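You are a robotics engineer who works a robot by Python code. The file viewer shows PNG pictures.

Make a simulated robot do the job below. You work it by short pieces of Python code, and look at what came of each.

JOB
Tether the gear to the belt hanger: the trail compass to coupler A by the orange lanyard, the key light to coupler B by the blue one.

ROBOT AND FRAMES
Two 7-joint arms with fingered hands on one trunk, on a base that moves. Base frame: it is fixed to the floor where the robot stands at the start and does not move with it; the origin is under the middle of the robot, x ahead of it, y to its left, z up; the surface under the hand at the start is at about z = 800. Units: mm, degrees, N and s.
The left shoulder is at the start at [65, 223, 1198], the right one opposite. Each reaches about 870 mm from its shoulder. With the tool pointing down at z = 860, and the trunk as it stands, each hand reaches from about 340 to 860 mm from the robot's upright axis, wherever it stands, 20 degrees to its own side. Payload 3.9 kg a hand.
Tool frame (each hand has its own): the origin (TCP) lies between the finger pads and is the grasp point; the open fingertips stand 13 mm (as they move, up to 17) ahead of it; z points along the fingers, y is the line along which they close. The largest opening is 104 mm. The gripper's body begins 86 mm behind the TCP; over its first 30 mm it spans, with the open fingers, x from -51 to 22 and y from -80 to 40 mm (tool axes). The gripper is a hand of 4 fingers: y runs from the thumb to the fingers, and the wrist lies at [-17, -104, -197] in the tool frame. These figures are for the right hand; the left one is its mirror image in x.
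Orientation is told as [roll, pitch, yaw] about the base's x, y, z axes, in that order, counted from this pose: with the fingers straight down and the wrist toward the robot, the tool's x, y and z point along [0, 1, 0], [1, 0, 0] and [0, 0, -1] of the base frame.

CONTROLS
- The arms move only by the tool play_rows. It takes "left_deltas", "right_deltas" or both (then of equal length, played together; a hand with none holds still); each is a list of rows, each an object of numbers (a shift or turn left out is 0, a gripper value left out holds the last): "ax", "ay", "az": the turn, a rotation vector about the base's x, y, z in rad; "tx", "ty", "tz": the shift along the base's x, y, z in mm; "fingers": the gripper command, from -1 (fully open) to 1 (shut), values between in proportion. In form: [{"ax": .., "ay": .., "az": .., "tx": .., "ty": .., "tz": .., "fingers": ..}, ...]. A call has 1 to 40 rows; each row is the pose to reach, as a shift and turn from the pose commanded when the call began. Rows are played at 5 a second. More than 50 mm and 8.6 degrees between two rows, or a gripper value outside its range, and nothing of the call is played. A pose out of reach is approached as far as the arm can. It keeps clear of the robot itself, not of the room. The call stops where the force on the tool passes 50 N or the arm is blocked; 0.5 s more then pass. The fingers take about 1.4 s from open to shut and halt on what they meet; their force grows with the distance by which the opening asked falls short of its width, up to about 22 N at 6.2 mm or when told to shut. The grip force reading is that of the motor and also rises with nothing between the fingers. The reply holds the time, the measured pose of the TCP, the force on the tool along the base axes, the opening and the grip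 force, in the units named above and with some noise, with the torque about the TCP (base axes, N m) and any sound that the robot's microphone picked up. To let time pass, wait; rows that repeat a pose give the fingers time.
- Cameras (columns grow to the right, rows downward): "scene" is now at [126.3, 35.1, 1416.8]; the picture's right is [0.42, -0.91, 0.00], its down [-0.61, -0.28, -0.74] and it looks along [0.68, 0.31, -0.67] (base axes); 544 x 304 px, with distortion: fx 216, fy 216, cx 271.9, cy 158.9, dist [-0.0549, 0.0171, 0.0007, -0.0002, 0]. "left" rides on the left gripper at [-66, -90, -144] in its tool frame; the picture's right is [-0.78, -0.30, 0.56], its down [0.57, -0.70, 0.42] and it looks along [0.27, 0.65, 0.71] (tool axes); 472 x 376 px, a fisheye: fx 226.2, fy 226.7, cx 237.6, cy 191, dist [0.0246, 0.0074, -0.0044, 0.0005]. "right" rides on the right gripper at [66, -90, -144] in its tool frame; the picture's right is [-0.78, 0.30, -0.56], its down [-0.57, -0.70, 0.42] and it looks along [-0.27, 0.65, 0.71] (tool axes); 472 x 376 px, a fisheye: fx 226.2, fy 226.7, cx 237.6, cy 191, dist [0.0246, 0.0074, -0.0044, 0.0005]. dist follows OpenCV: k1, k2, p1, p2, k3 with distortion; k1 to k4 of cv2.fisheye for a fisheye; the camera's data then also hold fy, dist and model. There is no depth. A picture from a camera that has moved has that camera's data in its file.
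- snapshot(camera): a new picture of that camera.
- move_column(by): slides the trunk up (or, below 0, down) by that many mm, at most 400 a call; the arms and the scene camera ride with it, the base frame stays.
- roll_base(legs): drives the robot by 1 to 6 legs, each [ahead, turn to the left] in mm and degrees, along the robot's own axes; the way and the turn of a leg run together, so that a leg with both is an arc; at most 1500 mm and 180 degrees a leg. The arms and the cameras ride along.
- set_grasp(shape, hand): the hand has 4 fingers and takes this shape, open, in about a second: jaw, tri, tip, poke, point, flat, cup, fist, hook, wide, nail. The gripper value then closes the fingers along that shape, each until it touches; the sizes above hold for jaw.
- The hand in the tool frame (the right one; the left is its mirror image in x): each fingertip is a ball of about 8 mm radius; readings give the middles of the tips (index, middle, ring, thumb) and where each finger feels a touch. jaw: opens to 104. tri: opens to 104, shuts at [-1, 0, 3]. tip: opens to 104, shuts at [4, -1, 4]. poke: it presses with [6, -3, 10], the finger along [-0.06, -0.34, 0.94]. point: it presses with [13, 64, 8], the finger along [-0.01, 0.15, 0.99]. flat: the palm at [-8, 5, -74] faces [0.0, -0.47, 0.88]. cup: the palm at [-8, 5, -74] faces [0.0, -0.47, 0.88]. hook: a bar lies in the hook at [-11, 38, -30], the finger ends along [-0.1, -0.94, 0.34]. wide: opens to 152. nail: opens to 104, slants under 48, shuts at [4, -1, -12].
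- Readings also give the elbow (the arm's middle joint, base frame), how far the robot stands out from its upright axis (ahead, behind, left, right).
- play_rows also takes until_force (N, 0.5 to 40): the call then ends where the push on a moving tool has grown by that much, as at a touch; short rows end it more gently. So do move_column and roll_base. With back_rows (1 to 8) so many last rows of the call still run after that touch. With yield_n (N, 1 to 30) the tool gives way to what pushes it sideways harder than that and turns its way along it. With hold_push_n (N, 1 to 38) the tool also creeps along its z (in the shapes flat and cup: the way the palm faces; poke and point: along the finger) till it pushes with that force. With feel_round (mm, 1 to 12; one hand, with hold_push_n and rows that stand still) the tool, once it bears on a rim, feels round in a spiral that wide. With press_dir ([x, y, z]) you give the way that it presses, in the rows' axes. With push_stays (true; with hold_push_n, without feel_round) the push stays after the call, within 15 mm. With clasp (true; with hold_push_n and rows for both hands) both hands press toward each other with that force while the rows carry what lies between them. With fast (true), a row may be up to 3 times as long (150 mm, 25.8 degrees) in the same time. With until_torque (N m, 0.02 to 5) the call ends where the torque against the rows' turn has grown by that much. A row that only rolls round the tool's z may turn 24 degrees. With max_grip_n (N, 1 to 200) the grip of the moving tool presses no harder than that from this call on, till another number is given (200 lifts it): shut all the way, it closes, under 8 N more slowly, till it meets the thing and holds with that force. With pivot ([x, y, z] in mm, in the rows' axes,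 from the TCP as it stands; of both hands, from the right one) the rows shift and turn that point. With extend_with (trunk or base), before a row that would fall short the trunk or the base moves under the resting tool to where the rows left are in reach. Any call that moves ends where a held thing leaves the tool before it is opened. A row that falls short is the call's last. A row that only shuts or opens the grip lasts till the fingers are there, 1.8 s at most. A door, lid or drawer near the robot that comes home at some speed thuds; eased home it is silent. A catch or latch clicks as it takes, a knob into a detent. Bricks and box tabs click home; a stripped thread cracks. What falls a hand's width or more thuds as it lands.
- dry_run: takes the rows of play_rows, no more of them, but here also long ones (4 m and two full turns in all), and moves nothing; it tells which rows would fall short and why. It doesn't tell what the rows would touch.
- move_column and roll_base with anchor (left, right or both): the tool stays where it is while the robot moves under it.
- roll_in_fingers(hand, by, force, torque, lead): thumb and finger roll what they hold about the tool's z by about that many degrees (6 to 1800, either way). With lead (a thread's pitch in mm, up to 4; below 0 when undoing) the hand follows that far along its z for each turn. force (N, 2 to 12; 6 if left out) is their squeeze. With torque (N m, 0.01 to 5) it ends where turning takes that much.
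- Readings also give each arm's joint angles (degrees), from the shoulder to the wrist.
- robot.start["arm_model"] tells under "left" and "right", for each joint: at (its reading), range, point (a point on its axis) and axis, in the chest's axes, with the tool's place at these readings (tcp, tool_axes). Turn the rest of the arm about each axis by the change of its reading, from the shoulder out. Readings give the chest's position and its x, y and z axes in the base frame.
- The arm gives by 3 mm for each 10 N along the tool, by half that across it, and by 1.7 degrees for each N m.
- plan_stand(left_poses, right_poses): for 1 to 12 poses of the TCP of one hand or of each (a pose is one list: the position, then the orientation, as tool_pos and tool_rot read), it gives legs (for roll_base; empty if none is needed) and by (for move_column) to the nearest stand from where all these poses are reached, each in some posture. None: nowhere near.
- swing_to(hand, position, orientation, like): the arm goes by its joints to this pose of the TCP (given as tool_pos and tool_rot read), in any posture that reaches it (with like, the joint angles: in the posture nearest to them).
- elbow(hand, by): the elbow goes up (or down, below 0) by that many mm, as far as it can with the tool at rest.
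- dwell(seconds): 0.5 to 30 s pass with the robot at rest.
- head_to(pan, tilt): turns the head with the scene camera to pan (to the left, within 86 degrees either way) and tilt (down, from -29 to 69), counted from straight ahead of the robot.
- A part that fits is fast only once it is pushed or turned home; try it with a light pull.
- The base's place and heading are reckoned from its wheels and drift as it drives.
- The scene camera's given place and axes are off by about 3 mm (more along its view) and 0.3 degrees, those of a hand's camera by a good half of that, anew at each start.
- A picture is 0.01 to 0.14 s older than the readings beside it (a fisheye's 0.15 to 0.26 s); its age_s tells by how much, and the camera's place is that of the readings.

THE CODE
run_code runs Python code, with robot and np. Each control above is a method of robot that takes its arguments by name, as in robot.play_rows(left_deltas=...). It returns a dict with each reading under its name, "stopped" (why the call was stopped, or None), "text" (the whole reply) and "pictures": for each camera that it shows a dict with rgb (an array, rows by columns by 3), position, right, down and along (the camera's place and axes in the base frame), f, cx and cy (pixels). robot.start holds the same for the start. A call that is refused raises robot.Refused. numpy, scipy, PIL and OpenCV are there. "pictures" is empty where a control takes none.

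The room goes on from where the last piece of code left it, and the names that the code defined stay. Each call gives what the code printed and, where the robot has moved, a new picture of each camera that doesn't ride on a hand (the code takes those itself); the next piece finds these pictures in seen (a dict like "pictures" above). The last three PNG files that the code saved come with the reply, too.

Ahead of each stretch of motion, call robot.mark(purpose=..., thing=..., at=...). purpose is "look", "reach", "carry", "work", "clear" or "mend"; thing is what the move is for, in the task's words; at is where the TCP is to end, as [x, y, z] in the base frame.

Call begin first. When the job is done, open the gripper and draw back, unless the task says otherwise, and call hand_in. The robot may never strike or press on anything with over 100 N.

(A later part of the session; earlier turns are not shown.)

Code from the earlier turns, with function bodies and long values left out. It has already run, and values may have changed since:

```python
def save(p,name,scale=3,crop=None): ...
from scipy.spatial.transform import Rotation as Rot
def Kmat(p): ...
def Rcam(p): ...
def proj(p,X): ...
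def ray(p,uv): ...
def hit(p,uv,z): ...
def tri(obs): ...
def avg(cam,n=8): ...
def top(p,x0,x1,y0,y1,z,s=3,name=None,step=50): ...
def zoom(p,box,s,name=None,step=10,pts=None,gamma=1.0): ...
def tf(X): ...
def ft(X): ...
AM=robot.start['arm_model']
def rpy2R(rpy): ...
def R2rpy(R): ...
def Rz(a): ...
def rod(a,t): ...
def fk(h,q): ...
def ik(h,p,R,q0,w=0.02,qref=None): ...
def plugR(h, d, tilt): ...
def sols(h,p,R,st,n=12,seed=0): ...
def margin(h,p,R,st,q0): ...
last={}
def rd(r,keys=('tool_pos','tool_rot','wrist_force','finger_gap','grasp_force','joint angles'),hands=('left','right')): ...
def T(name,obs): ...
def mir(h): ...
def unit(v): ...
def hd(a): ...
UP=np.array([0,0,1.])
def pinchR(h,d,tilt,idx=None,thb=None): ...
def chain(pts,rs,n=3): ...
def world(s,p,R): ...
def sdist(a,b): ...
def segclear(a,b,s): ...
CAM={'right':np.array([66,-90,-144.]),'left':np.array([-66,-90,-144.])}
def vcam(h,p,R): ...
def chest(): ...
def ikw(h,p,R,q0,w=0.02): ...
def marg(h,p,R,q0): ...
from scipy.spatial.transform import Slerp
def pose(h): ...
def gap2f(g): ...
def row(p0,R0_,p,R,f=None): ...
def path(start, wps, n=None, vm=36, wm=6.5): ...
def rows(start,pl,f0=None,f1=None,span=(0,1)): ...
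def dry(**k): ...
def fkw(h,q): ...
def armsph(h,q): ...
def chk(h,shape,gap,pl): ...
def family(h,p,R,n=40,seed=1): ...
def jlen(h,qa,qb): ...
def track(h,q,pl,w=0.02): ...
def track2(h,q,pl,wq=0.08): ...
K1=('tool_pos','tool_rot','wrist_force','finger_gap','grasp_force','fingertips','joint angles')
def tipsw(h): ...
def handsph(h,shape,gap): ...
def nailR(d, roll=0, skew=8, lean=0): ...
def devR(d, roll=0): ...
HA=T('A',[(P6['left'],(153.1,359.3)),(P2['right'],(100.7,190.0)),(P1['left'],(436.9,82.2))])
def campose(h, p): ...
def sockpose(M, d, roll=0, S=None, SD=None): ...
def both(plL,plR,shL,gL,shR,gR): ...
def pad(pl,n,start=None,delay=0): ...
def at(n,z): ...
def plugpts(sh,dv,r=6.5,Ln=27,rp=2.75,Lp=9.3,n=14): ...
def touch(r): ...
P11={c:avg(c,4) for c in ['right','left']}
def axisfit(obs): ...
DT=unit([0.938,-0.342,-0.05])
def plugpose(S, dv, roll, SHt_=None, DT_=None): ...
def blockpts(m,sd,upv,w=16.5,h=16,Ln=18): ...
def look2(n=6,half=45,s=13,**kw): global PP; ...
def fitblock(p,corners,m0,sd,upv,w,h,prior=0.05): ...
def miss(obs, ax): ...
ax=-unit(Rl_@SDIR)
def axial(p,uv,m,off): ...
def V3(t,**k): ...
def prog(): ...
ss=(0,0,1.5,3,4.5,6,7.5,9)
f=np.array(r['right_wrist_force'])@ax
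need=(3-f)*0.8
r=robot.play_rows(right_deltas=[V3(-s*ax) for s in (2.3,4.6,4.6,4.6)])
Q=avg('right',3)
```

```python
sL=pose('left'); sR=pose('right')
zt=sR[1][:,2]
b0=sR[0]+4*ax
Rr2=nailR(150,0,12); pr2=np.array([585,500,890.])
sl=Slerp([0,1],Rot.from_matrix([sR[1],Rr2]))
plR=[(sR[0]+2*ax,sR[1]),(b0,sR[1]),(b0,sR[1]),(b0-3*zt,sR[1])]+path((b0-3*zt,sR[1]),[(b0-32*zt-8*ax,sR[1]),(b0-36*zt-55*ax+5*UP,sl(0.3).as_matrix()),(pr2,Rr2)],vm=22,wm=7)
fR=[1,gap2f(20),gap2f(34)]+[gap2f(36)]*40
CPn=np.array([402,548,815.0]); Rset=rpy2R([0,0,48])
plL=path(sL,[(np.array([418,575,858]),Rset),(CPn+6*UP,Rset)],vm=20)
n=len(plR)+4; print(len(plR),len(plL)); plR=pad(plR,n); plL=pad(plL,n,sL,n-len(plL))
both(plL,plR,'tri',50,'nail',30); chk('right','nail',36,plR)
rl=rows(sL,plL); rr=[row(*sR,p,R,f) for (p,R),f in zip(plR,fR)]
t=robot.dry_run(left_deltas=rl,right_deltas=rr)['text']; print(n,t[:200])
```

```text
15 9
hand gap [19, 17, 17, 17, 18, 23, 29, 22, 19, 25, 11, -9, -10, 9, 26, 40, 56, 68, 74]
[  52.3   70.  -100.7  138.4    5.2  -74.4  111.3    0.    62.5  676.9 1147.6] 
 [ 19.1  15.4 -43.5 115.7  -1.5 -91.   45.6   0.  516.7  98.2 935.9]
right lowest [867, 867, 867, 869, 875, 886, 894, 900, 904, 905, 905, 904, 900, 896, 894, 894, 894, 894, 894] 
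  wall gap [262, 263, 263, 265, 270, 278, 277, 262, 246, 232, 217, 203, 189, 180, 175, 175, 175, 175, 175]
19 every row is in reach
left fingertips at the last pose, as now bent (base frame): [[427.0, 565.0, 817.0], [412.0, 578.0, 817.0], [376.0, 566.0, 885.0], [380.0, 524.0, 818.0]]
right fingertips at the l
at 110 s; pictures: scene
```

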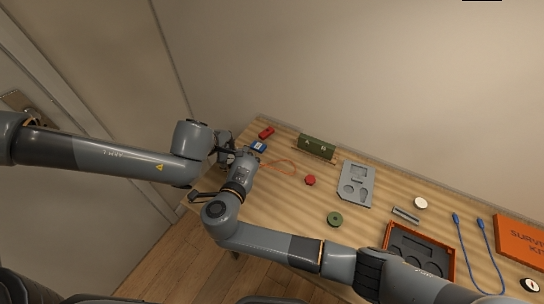

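```python
pr2=np.array([595,480,890.])
plR=[(sR[0]+2*ax,sR[1]),(b0,sR[1]),(b0,sR[1]),(b0-3*zt,sR[1])]+path((b0-3*zt,sR[1]),[(b0-28*zt-10*ax,sR[1]),(b0-28*zt-95*ax+3*UP,sl(0.12).as_matrix()),(pr2,Rr2)],vm=24,wm=7.5)
plL=path(sL,[(np.array([418,575,858]),Rset),(CPn+6*UP,Rset)],vm=20)
n=len(plR)+4; plR=pad(plR,n); plL=pad(plL,n,sL,n-len(plL))
both(plL,plR,'tri',50,'nail',30)
a_=handsph('left','tri',50); b_=handsph('right','nail',30); g=min(sdist(world(a_,*x),world(b_,*y)) for x,y in zip(plL,plR))
rl=rows(sL,plL); rr=[row(*sR,p,R,f) for (p,R),f in zip(plR,fR)]
t=robot.dry_run(left_deltas=rl,right_deltas=rr)['text']; print(n,g,t[:100])
if g>14 and 'every row' in t:
    robot.mark(purpose='carry',thing='trail compass',at=CPn.round().tolist())
    r=robot.play_rows(left_deltas=rl,right_deltas=rr); rd(r,K1); touch(r)
    Q=avg('left',4); zoom(Q,(0,0,472,376),3,'a.png',step=20,gamma=0.7)
    Q2=avg('right',4); zoom(Q2,(0,0,472,376),3,'b.png',step=20,gamma=0.7)
```

```text
hand gap [19, 17, 17, 17, 20, 27, 35, 37, 48, 57, 46, 38, 29, 20, 18, 25, 35, 45, 59, 70, 75]
[  51.3   70.   -99.7  138.4    5.1  -74.6  110.8    0.    60.6  676.  1145.1] 
 [ 18.4  21.1 -43.5 119.6   1.7 -90.4  47.3   0.  533.1  75.1 941.5]
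21 17.215711083729857 every row is in reach
left fingertips at the last pose, as now bent (base frame): [[427.0, 565.0, 81
stopped: None t 115.3
  left {'tool_pos': [399.9, 549.0, 820.1], 'tool_rot': [0.2, -0.2, 48.0], 'wrist_force': [-0.1, -1.0, -0.9], 'finger_gap': 42.7, 'grasp_force': 18.1, 'fingertips': [[-8.7, 28.5, 4.7], [11.0, 29.3, 4.3], [30.0, -4.0, -64.0], [0.8, -32.7, 2.5]], 'joint angles': [69.6, 68.7, -117.9, 138.5, 6.5, -71.6, 121.6]}
  right {'tool_pos': [596.6, 479.4, 891.6], 'tool_rot': [-0.2, -0.4, 47.8], 'wrist_force': [-0.3, -0.3, 0.0], 'finger_gap': 35.3, 'grasp_force': 0.0, 'fingertips': [[9.1, 25.3, -12.7], [-10.5, -4.4, -45.8], [-30.2, -6.6, -53.8], [0.5, -27.0, -13.1]], 'joint angles': [26.1, 32.4, -50.6, 121.7, 9.6, -88.1, 59.0]}
  > left joints allow a turn about the tool's z of: [240.0, -60.0]
  > right joints allow a turn about the tool's z of: [40.0, -240.0]
['left_touch: [[-7.4, 23.9, 3.7], [9.3, 24.4, 3.4], -, [0.3, -27.7, 3.0]]']
at 115 s; pictures: scene, a.png, b.png
```

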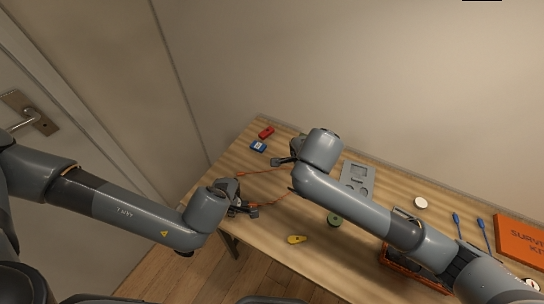

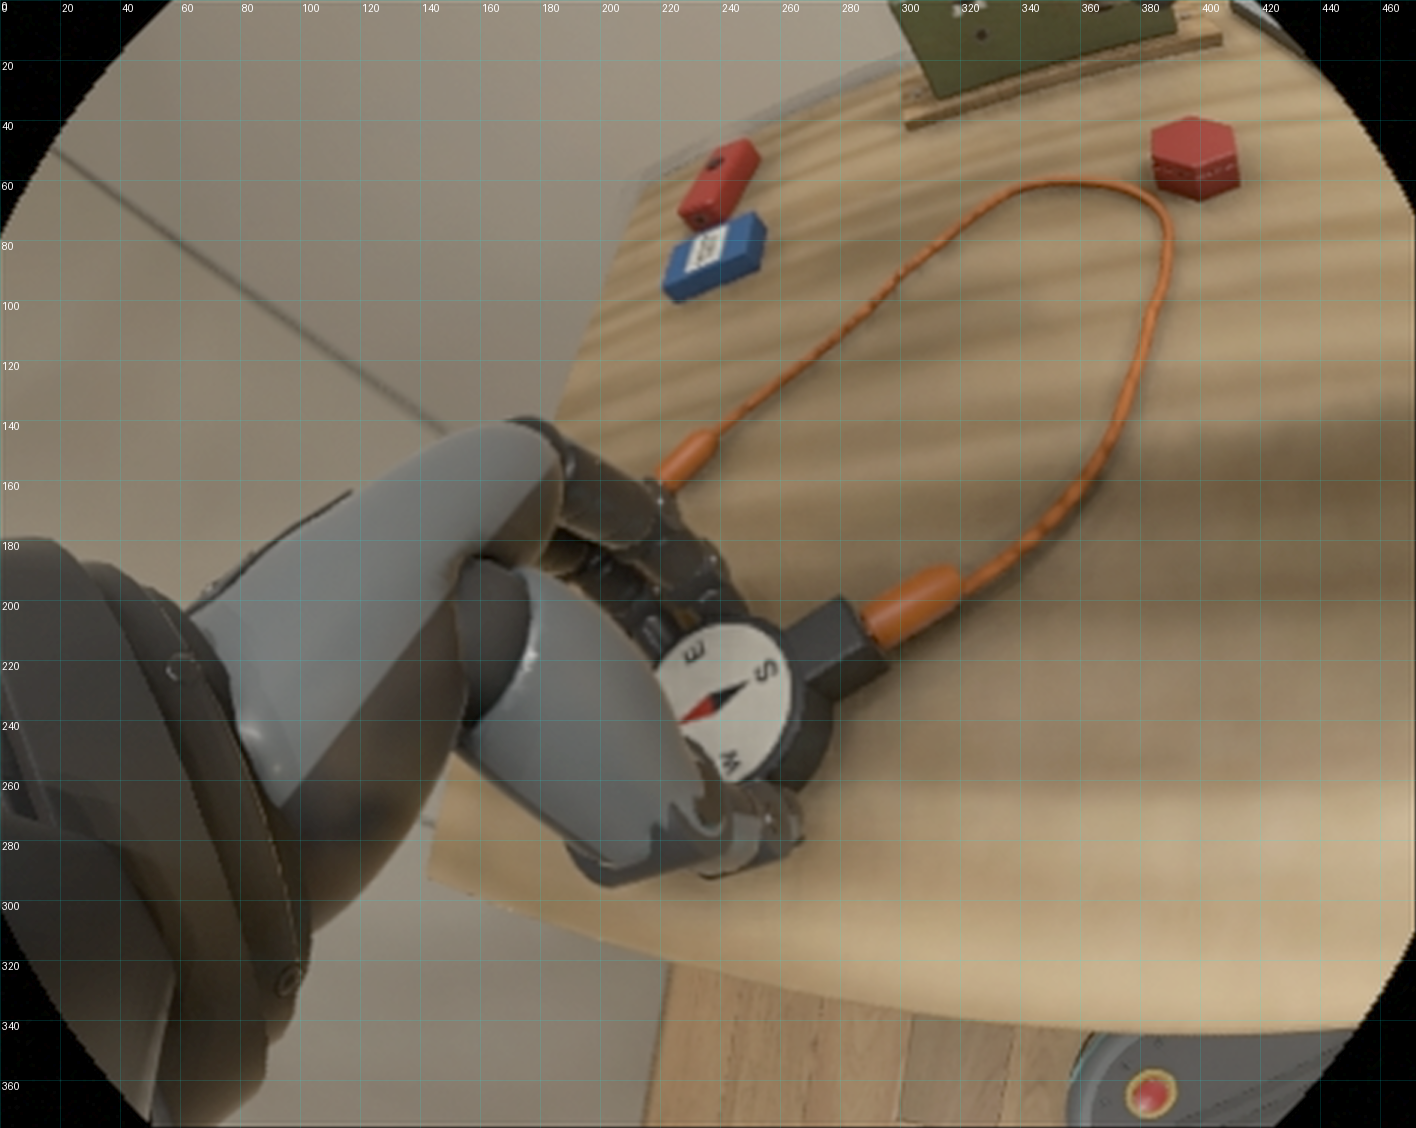

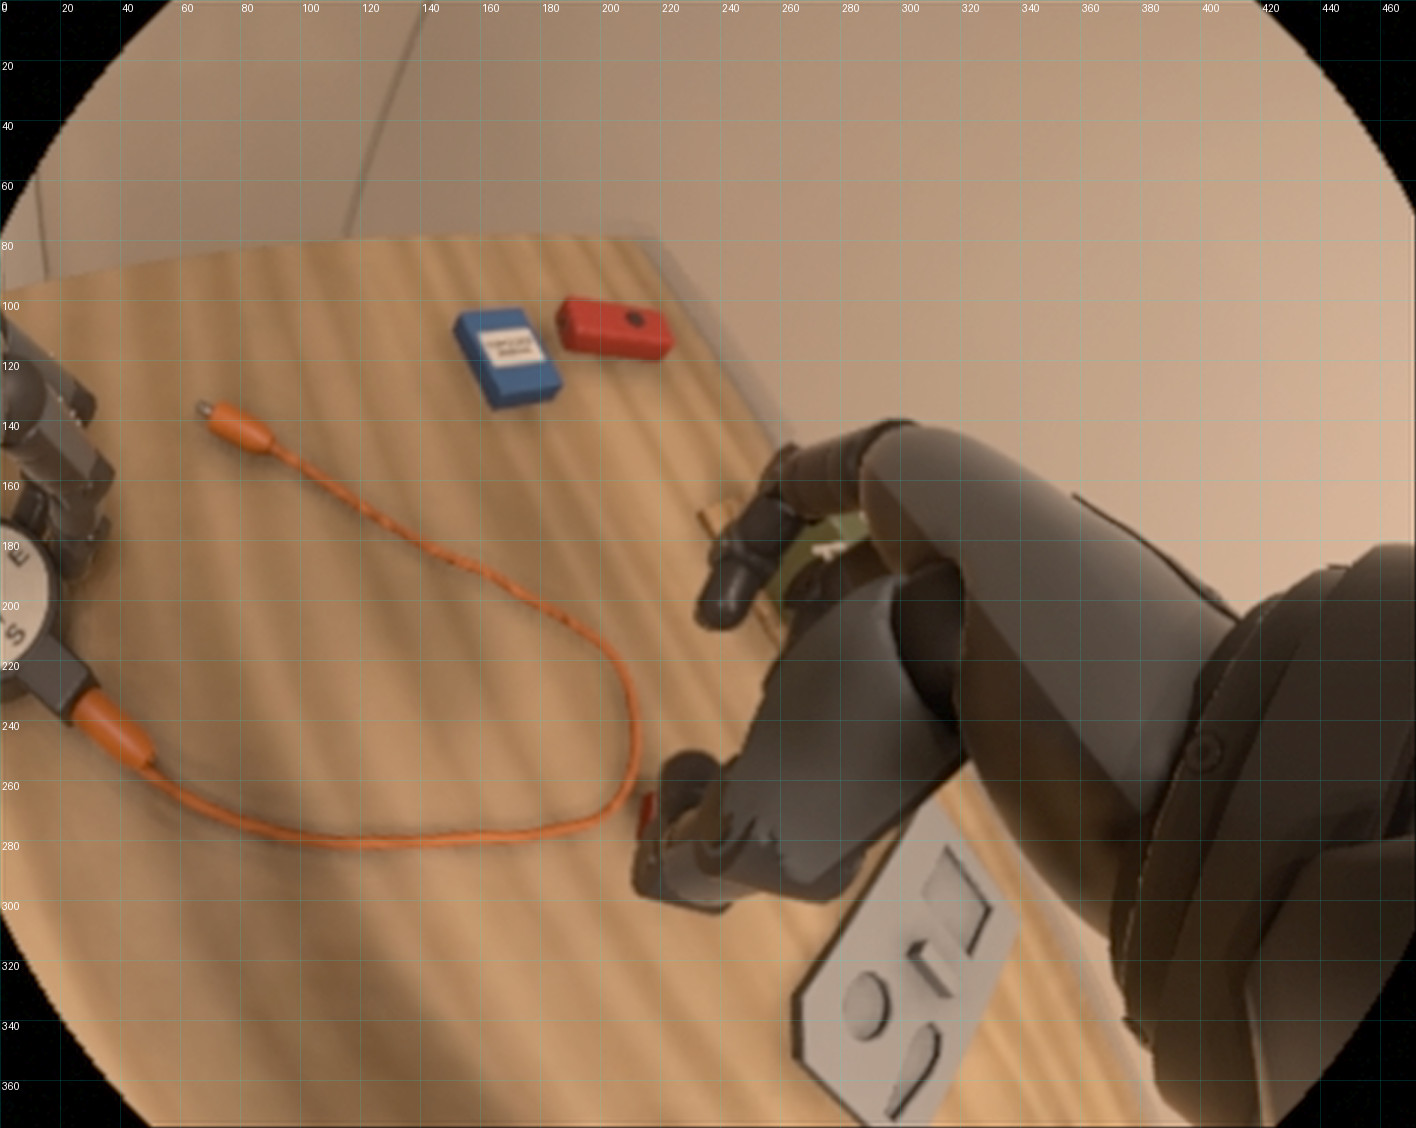

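```python
r=robot.play_rows(left_deltas=[dict(tz=-z) for z in (2.5,5,7,9)],until_force=2.5); rd(r,K1,('left',))
pP,RP=np.array([453.2,574.8,835.0]),rpy2R([0,0.1,63.4])
L=P11['left']; shL=RP.T@(hit(L,(414.3,250.3),835+12.4)-pP); print(shL,RP.T@(L['position']-pP))
for uv in [(422,249.5),(430,252.5),(436,255.3),(440,260),(448,264.5),(455,265.5),(405,246.5),(392,241),(381,229)]:
    o=[]
    for zt_ in (-12,-20,-30):
        X=RP.T@(hit(L,uv,835-zt_)-pP)-shL; o.append((round(X[:2]@unit(DT[:2]),1),round(X[:2]@[0.342,0.94])))
    print(uv,[(float(a),b) for a,b in o])
zoom(L,(370,200,472,290),10,'a.png',step=5,gamma=0.6)
```

```text
stopped: stopped in row 4 (left hand): the force on the tool changed by as much as was asked; the commanded pose now lies on the row's line, as far along as the tool got t 116.7
  left {'tool_pos': [401.8, 548.9, 814.9], 'tool_rot': [0.0, -0.2, 48.0], 'wrist_force': [-0.6, -0.3, -0.2], 'finger_gap': 42.7, 'grasp_force': 17.8, 'fingertips': [[-8.7, 28.5, 4.7], [11.0, 29.3, 4.3], [30.0, -4.0, -64.0], [0.8, -32.7, 2.5]], 'joint angles': [68.8, 68.1, -117.8, 137.4, 5.8, -71.1, 121.9]}
  > left joints allow a turn about the tool's z of: [240.0, -60.0]
  > stopped in row 4 (left hand): the force on the tool changed by as much as was asked; the commanded pose now lies on the row's line, as far along as the tool got
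[ 14.5  -4.3 -12.4] [  74.1   -6.9 -259.1]
(422, 249.5) [(-2.6, -8), (-0.7, -7), (1.7, -6)]
(430, 252.5) [(-1.5, -17), (0.4, -16), (2.8, -14)]
(436, 255.3) [(-0.1, -24), (1.8, -22), (4.1, -21)]
(440, 260) [(3.6, -29), (5.3, -28), (7.5, -26)]
(448, 264.5) [(6.1, -39), (7.8, -37), (9.8, -34)]
(455, 265.5) [(5.6, -46), (7.2, -44), (9.3, -42)]
(405, 246.5) [(-1.7, 11), (0.2, 11), (2.5, 11)]
(392, 241) [(-4.2, 26), (-2.3, 25), (0.2, 25)]
(381, 229) [(-14.2, 40), (-11.9, 40), (-9.0, 39)]
at 117 s; pictures: scene, a.png
```

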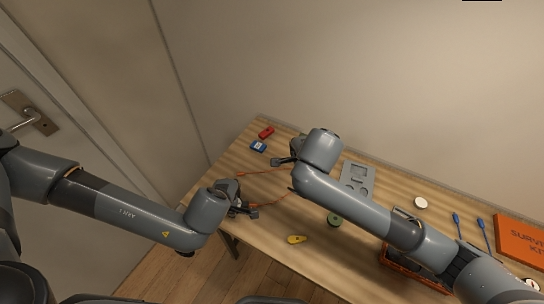

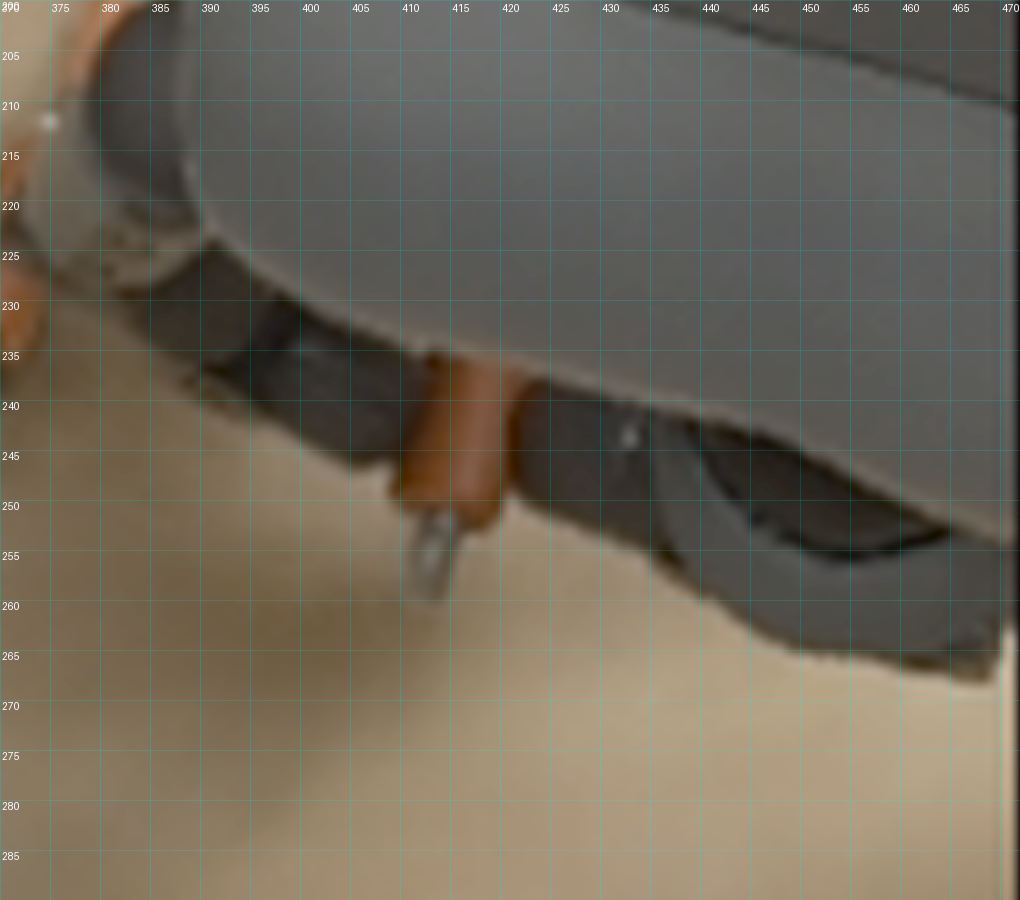

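```python
Q2=avg('right',4)
zoom(Q2,(55,120,105,165),20,'a.png',step=5,gamma=0.7)
top(Q2,440,540,590,690,807,9,'b.png',step=10)
```

```text
at 117 s; pictures: a.png, b.png
```

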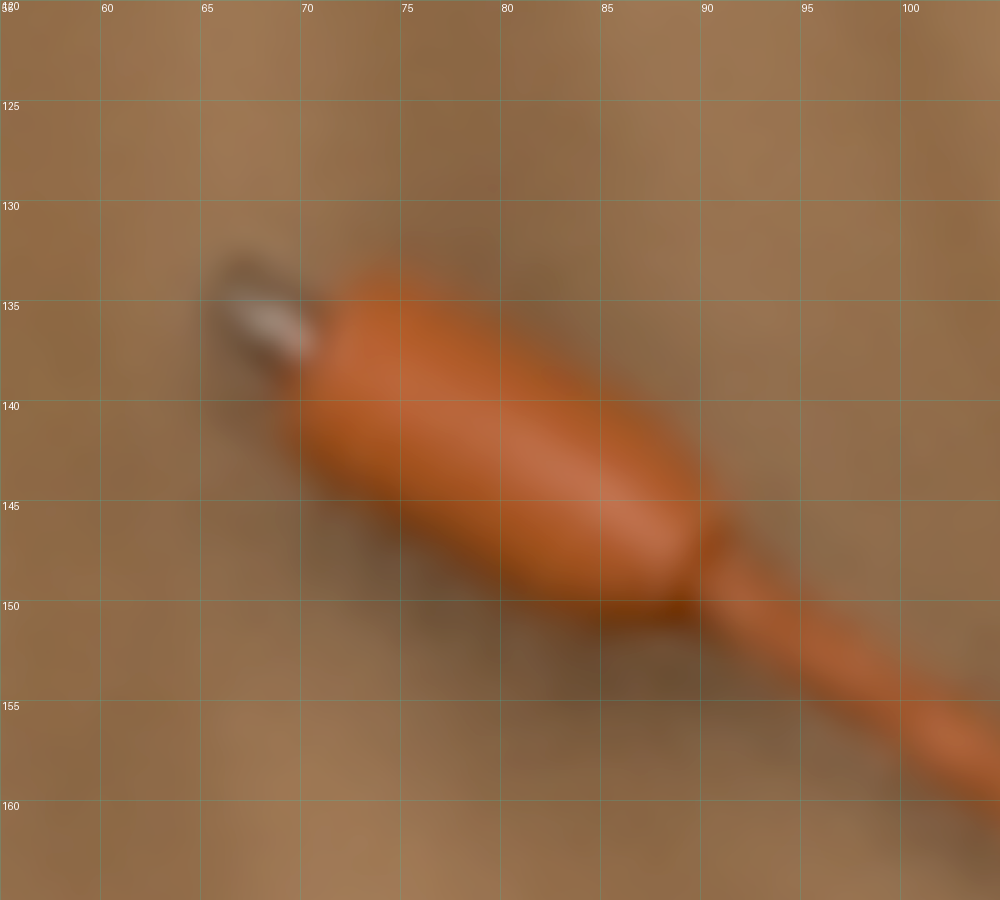

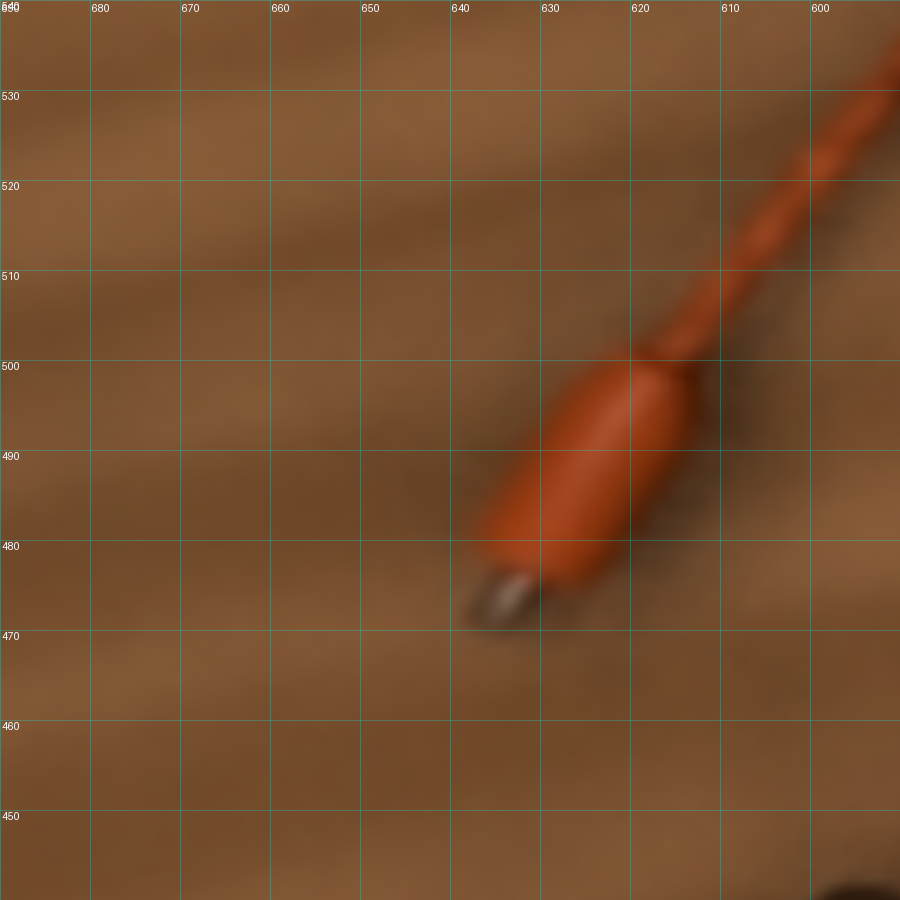

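```python
SH3=np.array([478,630.3,807.]); d3=147.5; BACK=16.0; LEAN=14
Rn=nailR(d3,-2,18,LEAN); PN=np.array([4.8,-1.5,-12.5]); G3=SH3-BACK*hd(d3)+2*UP; pn=G3-Rn@PN
DT=Rn.T@hd(d3); SHt=Rn.T@(SH3-pn); print(DT*100,SHt,R2rpy(Rn),Rn@[9.2,17.5,-11.7],Rn@[0.6,-19.6,-13.3])
DH=16.4; D=hd(DH); V=hd(DH+90); WALL=HA@D+95
for roll in (-25,-35,-45):
    pA,RA=plugpose(HA,hd(DH+4),roll)
    w=world(handsph('right','nail',10),pA,RA); print(roll,R2rpy(RA),'wrist',pA+RA@[-17,-104,-197],'cam',(pA+RA@CAM['right']-HA)@np.array([D,V,UP]).T,[marg('right',pA,RA,q) for q in ([80,5,-100,50,-100,60,-20],[60,0,-80,50,30,-60,180-20])])
    chk('right','nail',10,[(pA,RA)])
pA,RA=plugpose(HA,hd(DH+4),-35)
pm,Rm=plugpose(np.array([570,610,900.]),hd(85),-18); pb,Rb=plugpose(HA-110*D+25*UP,hd(DH+4),-35)
chainR=path((pn,Rn),[(pn+45*UP,Rn),(pm,Rm),(pb,Rb),(pA-30*D,RA),(pA,RA)],vm=50,wm=12)
print(track2('right',last['right_joint angles'],[(pn+40*UP,Rn)]+chainR,0.04))
```

```text
[ 92.3 -30.   24.2] [19.1 -6.1 -6.7] [12.7  6.2 39.9] [10.3 17.  11.5] [-12.3 -13.4  15.1]
-25 [  5.1  28.  -89.5] wrist [ 665.2  537.  1045.2] cam [ 35.4  -1.8 163.8] [(array([ 79.7,  30.5, -93.7,  55.9, -87.2,  76.4,  -4.6]), np.float64(0.005888331615554733), np.float64(38.62722689965362)), (array([  39.6,  -11.5,   -9.9,   64.3,   -7. , -109. ,  157.8]), np.float64(0.07116927498632947), np.float64(6.00509671342185))]
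right lowest [821] 
  wall gap [36]
-35 [  0.8  37.4 -91.8] wrist [ 678.   502.5 1045. ] cam [ 37.4 -30.2 160.6] [(array([ 74.9,  37.7, -87.9,  64. , -88.9,  68.8,  -5. ]), np.float64(0.0029511709637975564), np.float64(46.153519071251154)), (array([  34.2,   -8.6,  -10.6,   73.8,    0.8, -106.1,  157.5]), np.float64(0.06546322273461684), np.float64(8.907716591547214))]
right lowest [819] 
  wall gap [34]
-45 [ -4.7  46.5 -95.4] wrist [ 690.6  468.5 1038.3] cam [ 39.3 -57.5 152.5] [(array([ 68.9,  43.5, -82.4,  69.9, -89.3,  61.1,  -7.5]), np.float64(0.0017208742747898175), np.float64(53.93435743767962)), (array([  29.4,   -5.8,  -10.4,   81.3,    9.1, -102. ,  157. ]), np.float64(0.0581234362860843), np.float64(13.030808005274338))]
right lowest [813] 
  wall gap [32]
[[  35.     6.9  -57.8   91.4    7.5  -80.4   76.5    0.   525.   183.6  968.8]
 [  34.6    7.4  -59.6   89.1    7.1  -77.3   77.9    0.   525.1  180.5  967.2]
 [  36.3    7.8  -58.5   92.2    8.9  -81.2   78.1    0.   531.4  185.4  973.2]
 [  37.5    5.3  -56.5   91.6    8.4  -88.7   86.6    0.   525.   197.5  976.5]
 [  38.8    3.6  -53.9   90.5    9.   -95.3   94.5    0.   522.4  207.4  981.2]
 [  40.3    2.6  -51.2   89.    10.3 -100.9  102.3    0.   522.4  215.5  986.7]
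 [  41.8    1.9  -48.4   87.1   12.1 -105.9  110.2    0.   523.7  222.4  992.4]
 [  43.1    1.3  -45.8   85.1   14.4 -110.2  118.6    0.   524.8  228.3  997.6]
 [  43.2    0.9  -43.6   84.4   16.3 -113.6  127.7    0.   524.3  229.8  998.5]
 [  42.1    4.4  -44.3   88.6   21.6 -115.   140.6    0.1  536.5  216.1  995.5]
 [  41.3   10.3  -46.6   94.4   29.4 -115.   155.6    0.1  556.8  195.2  995.4]
 [  38.2   13.3  -46.2   99.2   32.2 -115.   167.4    0.   561.4  174.4  987. ]
 [  30.8   10.8  -41.4  101.8   26.3 -115.   172.     5.7  536.2  156.9  962.8]
 [  22.6    2.   -34.1  101.2   13.5 -115.   172.     9.2  483.3  156.2  939.3]
 [  21.6   -3.4  -28.7   97.     8.  -115.   172.     2.2  462.6  170.   938.9]
 [  27.4   -3.6  -22.4   86.1    8.3 -110.2  166.7    0.   480.9  189.6  953.3]
 [  32.    -3.7  -18.2   79.     8.3 -107.6  163.4    0.   493.9  204.4  966.2]
 [  34.3   -4.1  -15.7   75.2    7.6 -106.3  161.5    0.   498.9  213.1  973.7]]
at 117 s; pictures: none, as the robot has not moved
```

```python
Rn=nailR(d3,0.8,18,LEAN); pn=G3-Rn@PN; DT=Rn.T@hd(d3); SHt=Rn.T@(SH3-pn)
lo,hi=np.array(AM['right']['range']).T
pA,RA=plugpose(HA,hd(DH+4),-38)
for q in sorted(family('right',pA,RA,50),key=lambda q:q[0]):
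    if q[5]<0: print(q,fkw('right',q)[2][3])
sR=pose('right')
for mid,dm,rm,back in [((570,610,900),85,-18,110),((610,610,880),85,-30,70),((600,620,880),85,-38,60),((640,600,890),80,-38,50)]:
    pm,Rm=plugpose(np.array(mid,float),hd(dm),rm); pb,Rb=plugpose(HA-back*D+12*UP,hd(DH+12),-38)
    ch=path((pn,Rn),[(pn+45*UP,Rn),(pm,Rm),(pb,Rb),(pA-28*D,RA),(pA+12*D,RA)],vm=45,wm=8)
    tr=track2('right',last['right_joint angles'],[(pn+40*UP,Rn)]+ch[::2]+ch[-1:],0.04); print(mid,len(ch),'max err',tr[:,7].max().round(1),'j6',tr[:,5].min().round(),'j7',tr[:,6].max().round(),tr[-1])
    print(robot.dry_run(right_deltas=rows(sR,[(pn+40*UP,Rn),(pn,Rn)]+ch))['text'].split('\n')[0][:300])
```

```text
[  32.7   -7.9  -10.5   76.2    3.1 -105.   157.3] [482.1 217.7 970.3]
[  34.2    5.7  -24.5   80.2   22.1 -103.7  169. ] [533.4 184.2 973.8]
[  34.7  -20.     4.7   72.7  -14.8 -102.7  146.8] [441.3 251.  984.7]
[  52.    34.1  -59.4   87.3   61.5  -85.1 -169. ] [ 647.2  143.1 1067.7]
[  69.4   41.5  -82.8   89.    78.7  -69.7 -163.2] [ 674.9  156.2 1148.9]
[  78.1   41.9  -93.9   89.3   86.4  -62.4 -162.1] [ 676.3  169.9 1185.7]
[  88.3   40.  -106.8   89.1   96.1  -53.7 -162.4] [ 668.9  191.4 1226.4]
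(570, 610, 900) 22 max err 0.2 j6 -115.0 j7 156.0 [  34.8   -7.8   -8.6   73.3    2.9 -103.9  156.1    0.   487.8  223.8  976.5]
every row is in reach
(610, 610, 880) 21 max err 0.0 j6 -112.0 j7 165.0 [  34.8   -2.4  -14.9   75.    10.9 -104.   160.9    0.   507.5  209.4  975.1]
every row is in reach
(600, 620, 880) 22 max err 0.0 j6 -110.0 j7 166.0 [  35.1    0.8  -18.3   75.9   15.4 -103.6  163.6    0.   519.1  201.6  975.9]
every row is in reach
(640, 600, 890) 21 max err 0.0 j6 -110.0 j7 168.0 [  35.    -0.5  -16.9   75.5   13.6 -103.8  162.5    0.   514.3  204.8  975.4]
every row is in reach
at 117 s; pictures: scene
```

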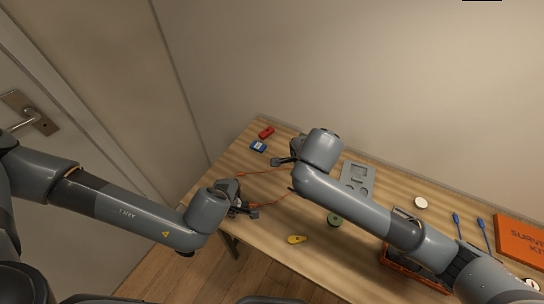

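```python
sL=pose('left'); sR=pose('right')
pW=np.array([470,830,930.]); RWl=rpy2R([0,0,-5])
sl=Slerp([0,1],Rot.from_matrix([sL[1],RWl]))
plL=[sL,sL]+path(sL,[(sL[0]+45*UP,sL[1]),(np.array([410,690,915]),sl(0.4).as_matrix()),(pW,RWl)],vm=36)
fL=[gap2f(58)]+[gap2f(72)]*4+[gap2f(60)]+[gap2f(48)]*40
plR=path(sR,[(np.array([520,585,880]),Slerp([0,1],Rot.from_matrix([sR[1],Rn]))(0.7).as_matrix()),(pn+35*UP,Rn)],vm=24)
n=len(plL)+4; plL=pad(plL,n); plR=pad(plR,n,sR,n-len(plR))
both(plL,plR,'tri',60,'nail',25)
a_=handsph('left','tri',60); b_=handsph('right','nail',30); g=min(sdist(world(a_,*x),world(b_,*y)) for x,y in zip(plL,plR))
print('carry gap',min(sdist(world(a_,pW,RWl),world(b_,*y)) for y in ch))
rl=[row(*sL,p,R,f) for (p,R),f in zip(plL,fL)]; rr=rows(sR,plR,gap2f(36),gap2f(23),(0.5,0.85))
t=robot.dry_run(left_deltas=rl,right_deltas=rr)['text']; print(n,g,t[:100])
if g>20 and 'every row' in t:
    robot.mark(purpose='reach',thing='orange lanyard, second plug',at=pn.round().tolist())
    r=robot.play_rows(left_deltas=rl,right_deltas=rr); rd(r,K1); print(pn+35*UP,R2rpy(Rn))
    Q=avg('left',4); zoom(Q,(0,0,472,376),3,'a.png',step=20,gamma=0.7)
    Q2=avg('right',5); zoom(Q2,(185,195,265,265),14,'b.png',step=5,gamma=0.6,pts=plugpts(SH3,hd(d3)))
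```

```text
hand gap [80, 80, 72, 61, 59, 65, 85, 116, 139, 154, 162, 172, 184, 188, 180, 168, 159, 155, 154]
[  77.4   76.1  -88.8   87.8  119.8  -38.9  -33.3    0.    85.1  682.8 1246.4] 
 [ 36.9  10.6 -62.3  92.7   7.5 -77.2  81.8   0.  541.8 177.7 975.3]
carry gap 135.5296300364238
19 59.532472116245515 every row is in reach
left fingertips at the last pose, as now bent (base frame): [[497.0, 819.0, 92
stopped: None t 122.4
  left {'tool_pos': [470.1, 831.4, 929.1], 'tool_rot': [0.2, 0.2, -4.5], 'wrist_force': [-0.1, -0.2, -1.4], 'finger_gap': 47.6, 'grasp_force': 0.0, 'fingertips': [[-9.8, 32.2, 4.2], [10.9, 31.3, 3.8], [30.3, -6.8, -54.0], [0.8, -32.7, 2.5]], 'joint angles': [87.2, 74.9, -101.9, 87.0, 128.0, -35.2, -36.9]}
  right {'tool_pos': [492.6, 620.9, 830.0], 'tool_rot': [13.7, 3.5, 39.9], 'wrist_force': [-1.0, 1.0, 0.0], 'finger_gap': 23.1, 'grasp_force': 0.1, 'fingertips': [[10.1, 18.3, -12.2], [-10.5, -4.4, -45.8], [-30.2, -6.6, -53.8], [0.6, -20.3, -12.8]], 'joint angles': [37.9, 11.6, -63.3, 93.1, 8.4, -77.1, 83.3]}
  > left joints allow a turn about the tool's z of: [60.0, -10.0]
  > right joints allow a turn about the tool's z of: [50.0, -70.0]
[493.1 620.8 830.7] [13.6  3.5 40. ]
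at 122 s; pictures: scene, a.png, b.png
```

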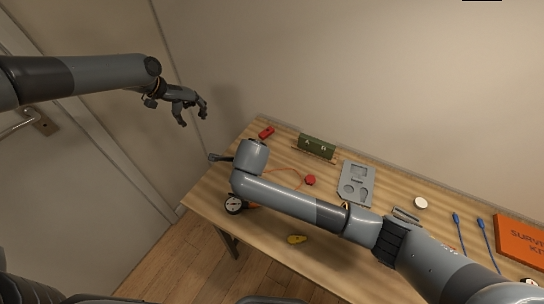

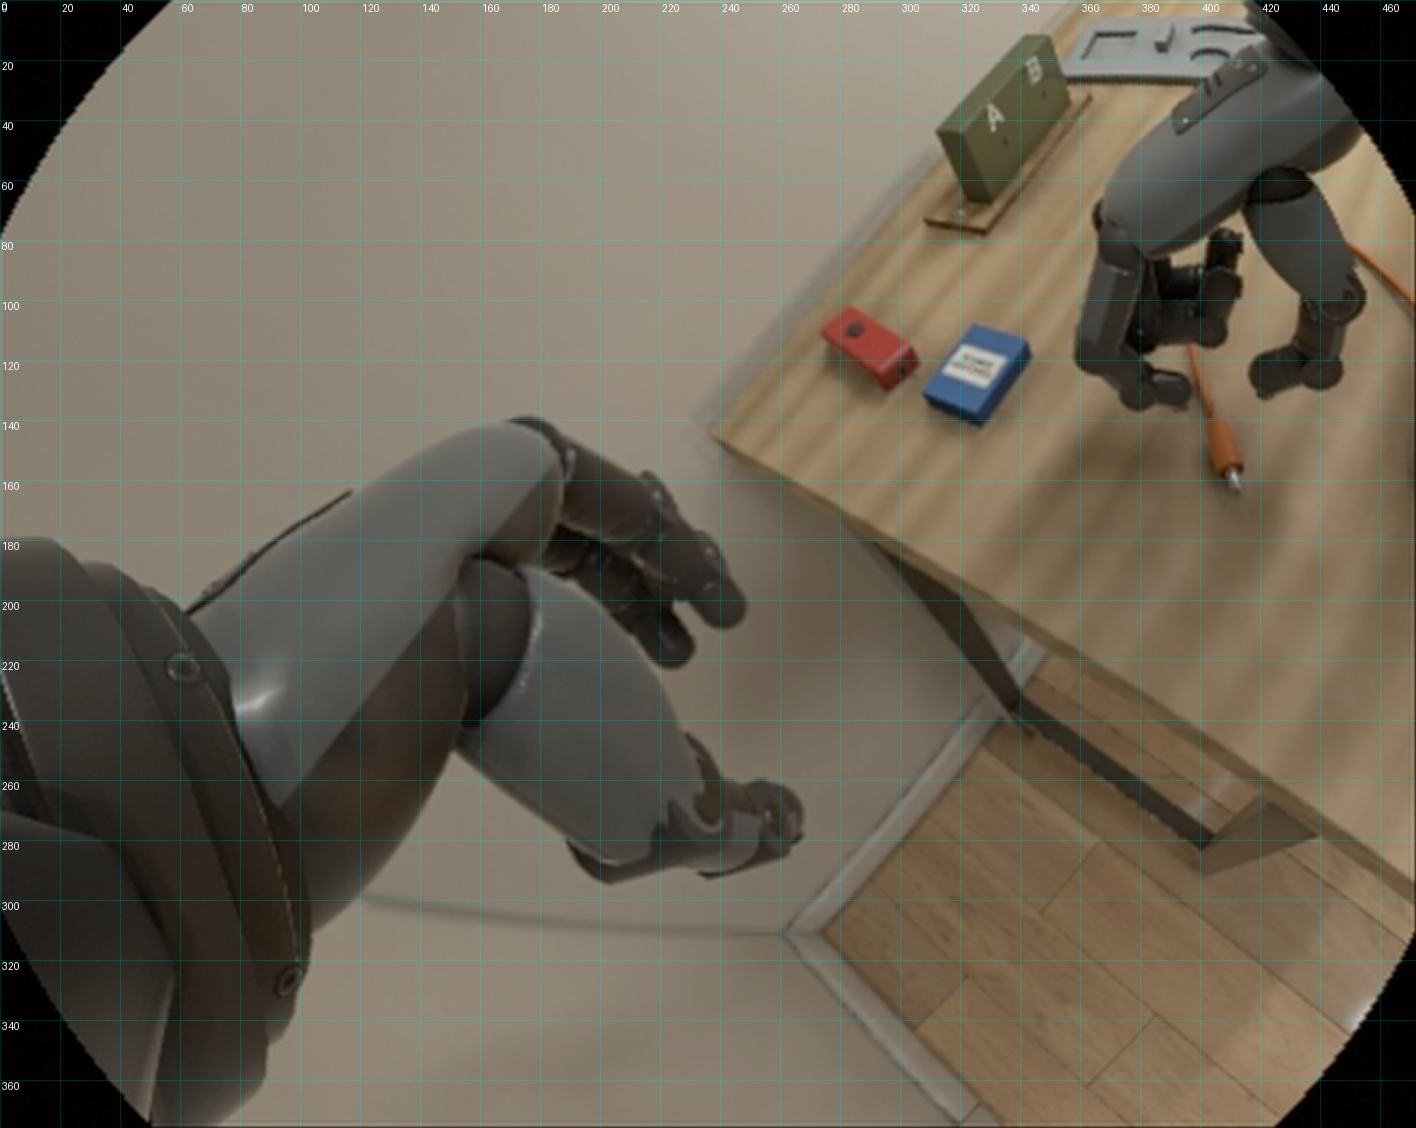

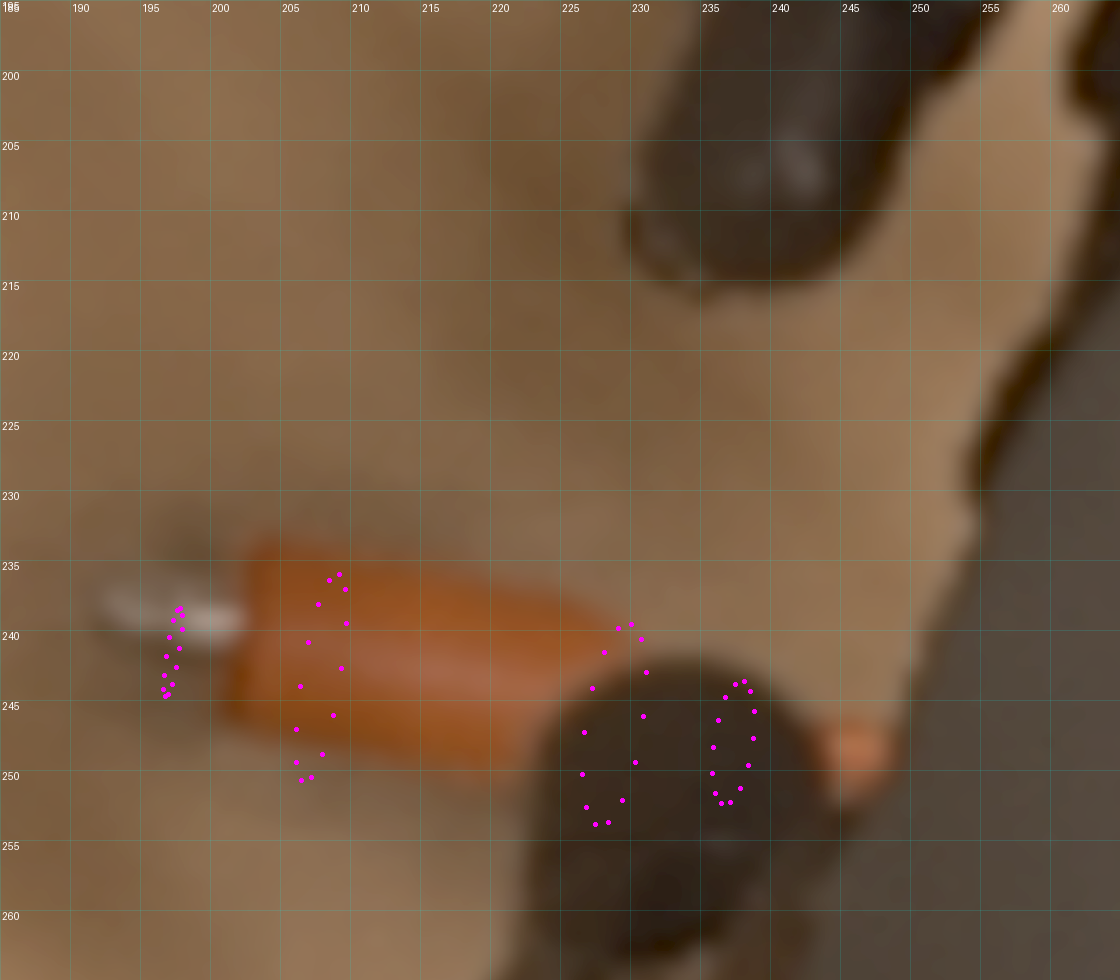

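```python
a=hit(Q2,(202.0,240.1),807); b=hit(Q2,(222,244.2),807); print(a,b,np.degrees(np.arctan2(*(a-b)[[1,0]])),hit(Q2,(191.5,237.9),807))
print('left',hit(Q,(409.6,156.3),807),hit(Q,(404.5,140.3),807)); T('sh',[(Q2,(202.0,240.1)),(Q,(409.6,156.3))])
zoom(Q,(385,125,430,175),18,'a.png',step=5,gamma=0.7,pts=plugpts(a,unit(a-b)))
print(campose('right',Q2)[0],pose('right')[0])
```

```text
[474.5 635.  807. ] [489.4 624.7 807. ] 145.29754364384618 [466.9 640.2 807. ]
left [478.5 633.7 807. ] [499.7 619.4 807. ]
sh [475.9 634.8 808.8] [[1.84, -1.06], [1.02, 1.02]]
[492.8 623.5 829.1] [492.6 620.9 830. ]
at 122 s; pictures: a.png
```

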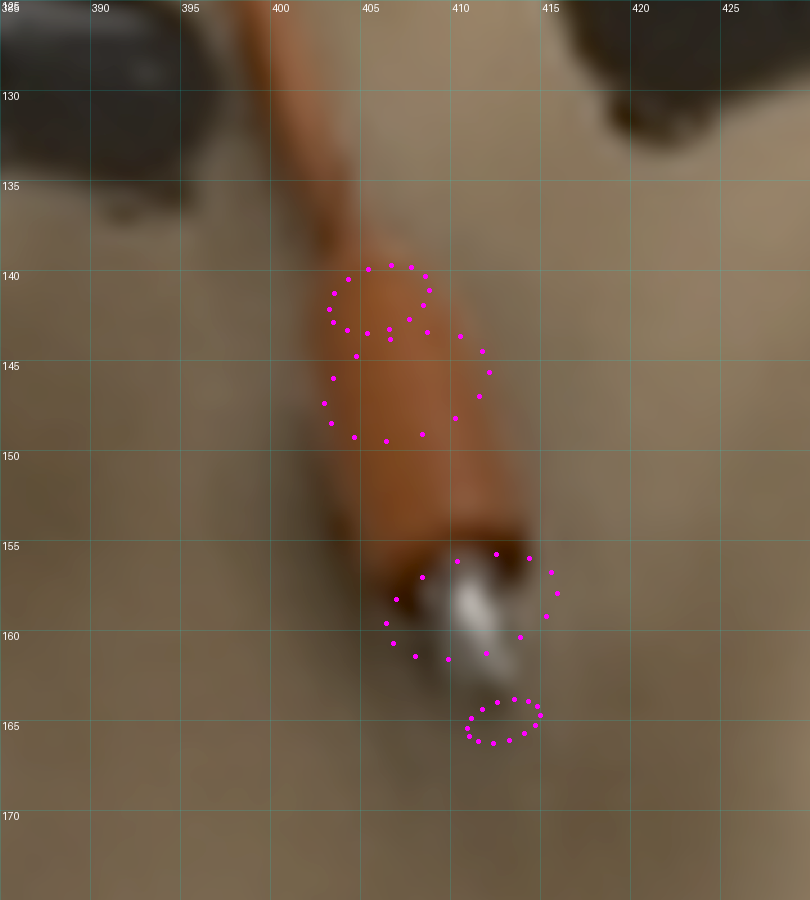

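```python
SH3=np.array([477.5,631.4,807.]); d3=146.2
Rn0=Rn; p0=np.array([492.9,621.0,830.4])
Rn=nailR(d3,0.8,18,LEAN); G3=SH3-BACK*hd(d3)+2*UP; pn=G3-Rn@PN; DT=Rn.T@hd(d3); SHt=Rn.T@(SH3-pn)
r=robot.play_rows(right_deltas=rows((p0,Rn0),path((p0,Rn0),[(pn+8*UP,Rn)],vm=12))); rd(r,K1,('right',)); touch(r)
r=robot.play_rows(right_deltas=[dict(tz=-z) for z in (3,5.5,8,10,12)],until_force=3); rd(r,K1,('right',)); touch(r); print(pn,tipsw('right'))
Q2=avg('right',4); zoom(Q2,(195,190,275,265),14,'a.png',step=5,gamma=0.6)
Q=avg('left',4); zoom(Q,(355,110,465,190),11,'b.png',step=5,gamma=0.6)
```

```text
stopped: None t 123.9
  right {'tool_pos': [492.8, 621.1, 803.6], 'tool_rot': [13.5, 3.5, 39.0], 'wrist_force': [-0.4, -0.7, 0.2], 'finger_gap': 23.1, 'grasp_force': 0.0, 'fingertips': [[10.1, 18.3, -12.2], [-10.5, -4.4, -45.8], [-30.2, -6.6, -53.8], [0.6, -20.3, -12.8]], 'joint angles': [36.5, 10.6, -64.7, 89.3, 6.3, -74.0, 84.8]}
  > right joints allow a turn about the tool's z of: [50.0, -70.0]
[]
stopped: stopped in row 5 (right hand): the force on the tool changed by as much as was asked; the commanded pose now lies on the row's line, as far along as the tool got t 125.4
  right {'tool_pos': [494.0, 621.0, 796.4], 'tool_rot': [13.6, 3.5, 38.9], 'wrist_force': [-0.7, -0.4, 1.0], 'finger_gap': 23.2, 'grasp_force': 0.0, 'fingertips': [[9.0, 17.8, -11.6], [-10.5, -4.4, -45.8], [-30.2, -6.6, -53.8], [0.6, -20.3, -12.8]], 'joint angles': [36.7, 10.9, -65.6, 88.3, 6.3, -72.7, 85.6]}
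  > right joints allow a turn about the tool's z of: [50.0, -70.0]
  > stopped in row 5 (right hand): the force on the tool changed by as much as was asked; the commanded pose now lies on the row's line, as far along as the tool got
['right_touch: [[4.2, 16.8, -4.5], -, -, -]']
[492.4 621.6 795.7] [[504.7 637.4 808.7]
 [505.8 603.5 838.6]
 [517.4 585.9 841.9]
 [480.4 606.9 810.2]]
at 125 s; pictures: scene, a.png, b.png
```

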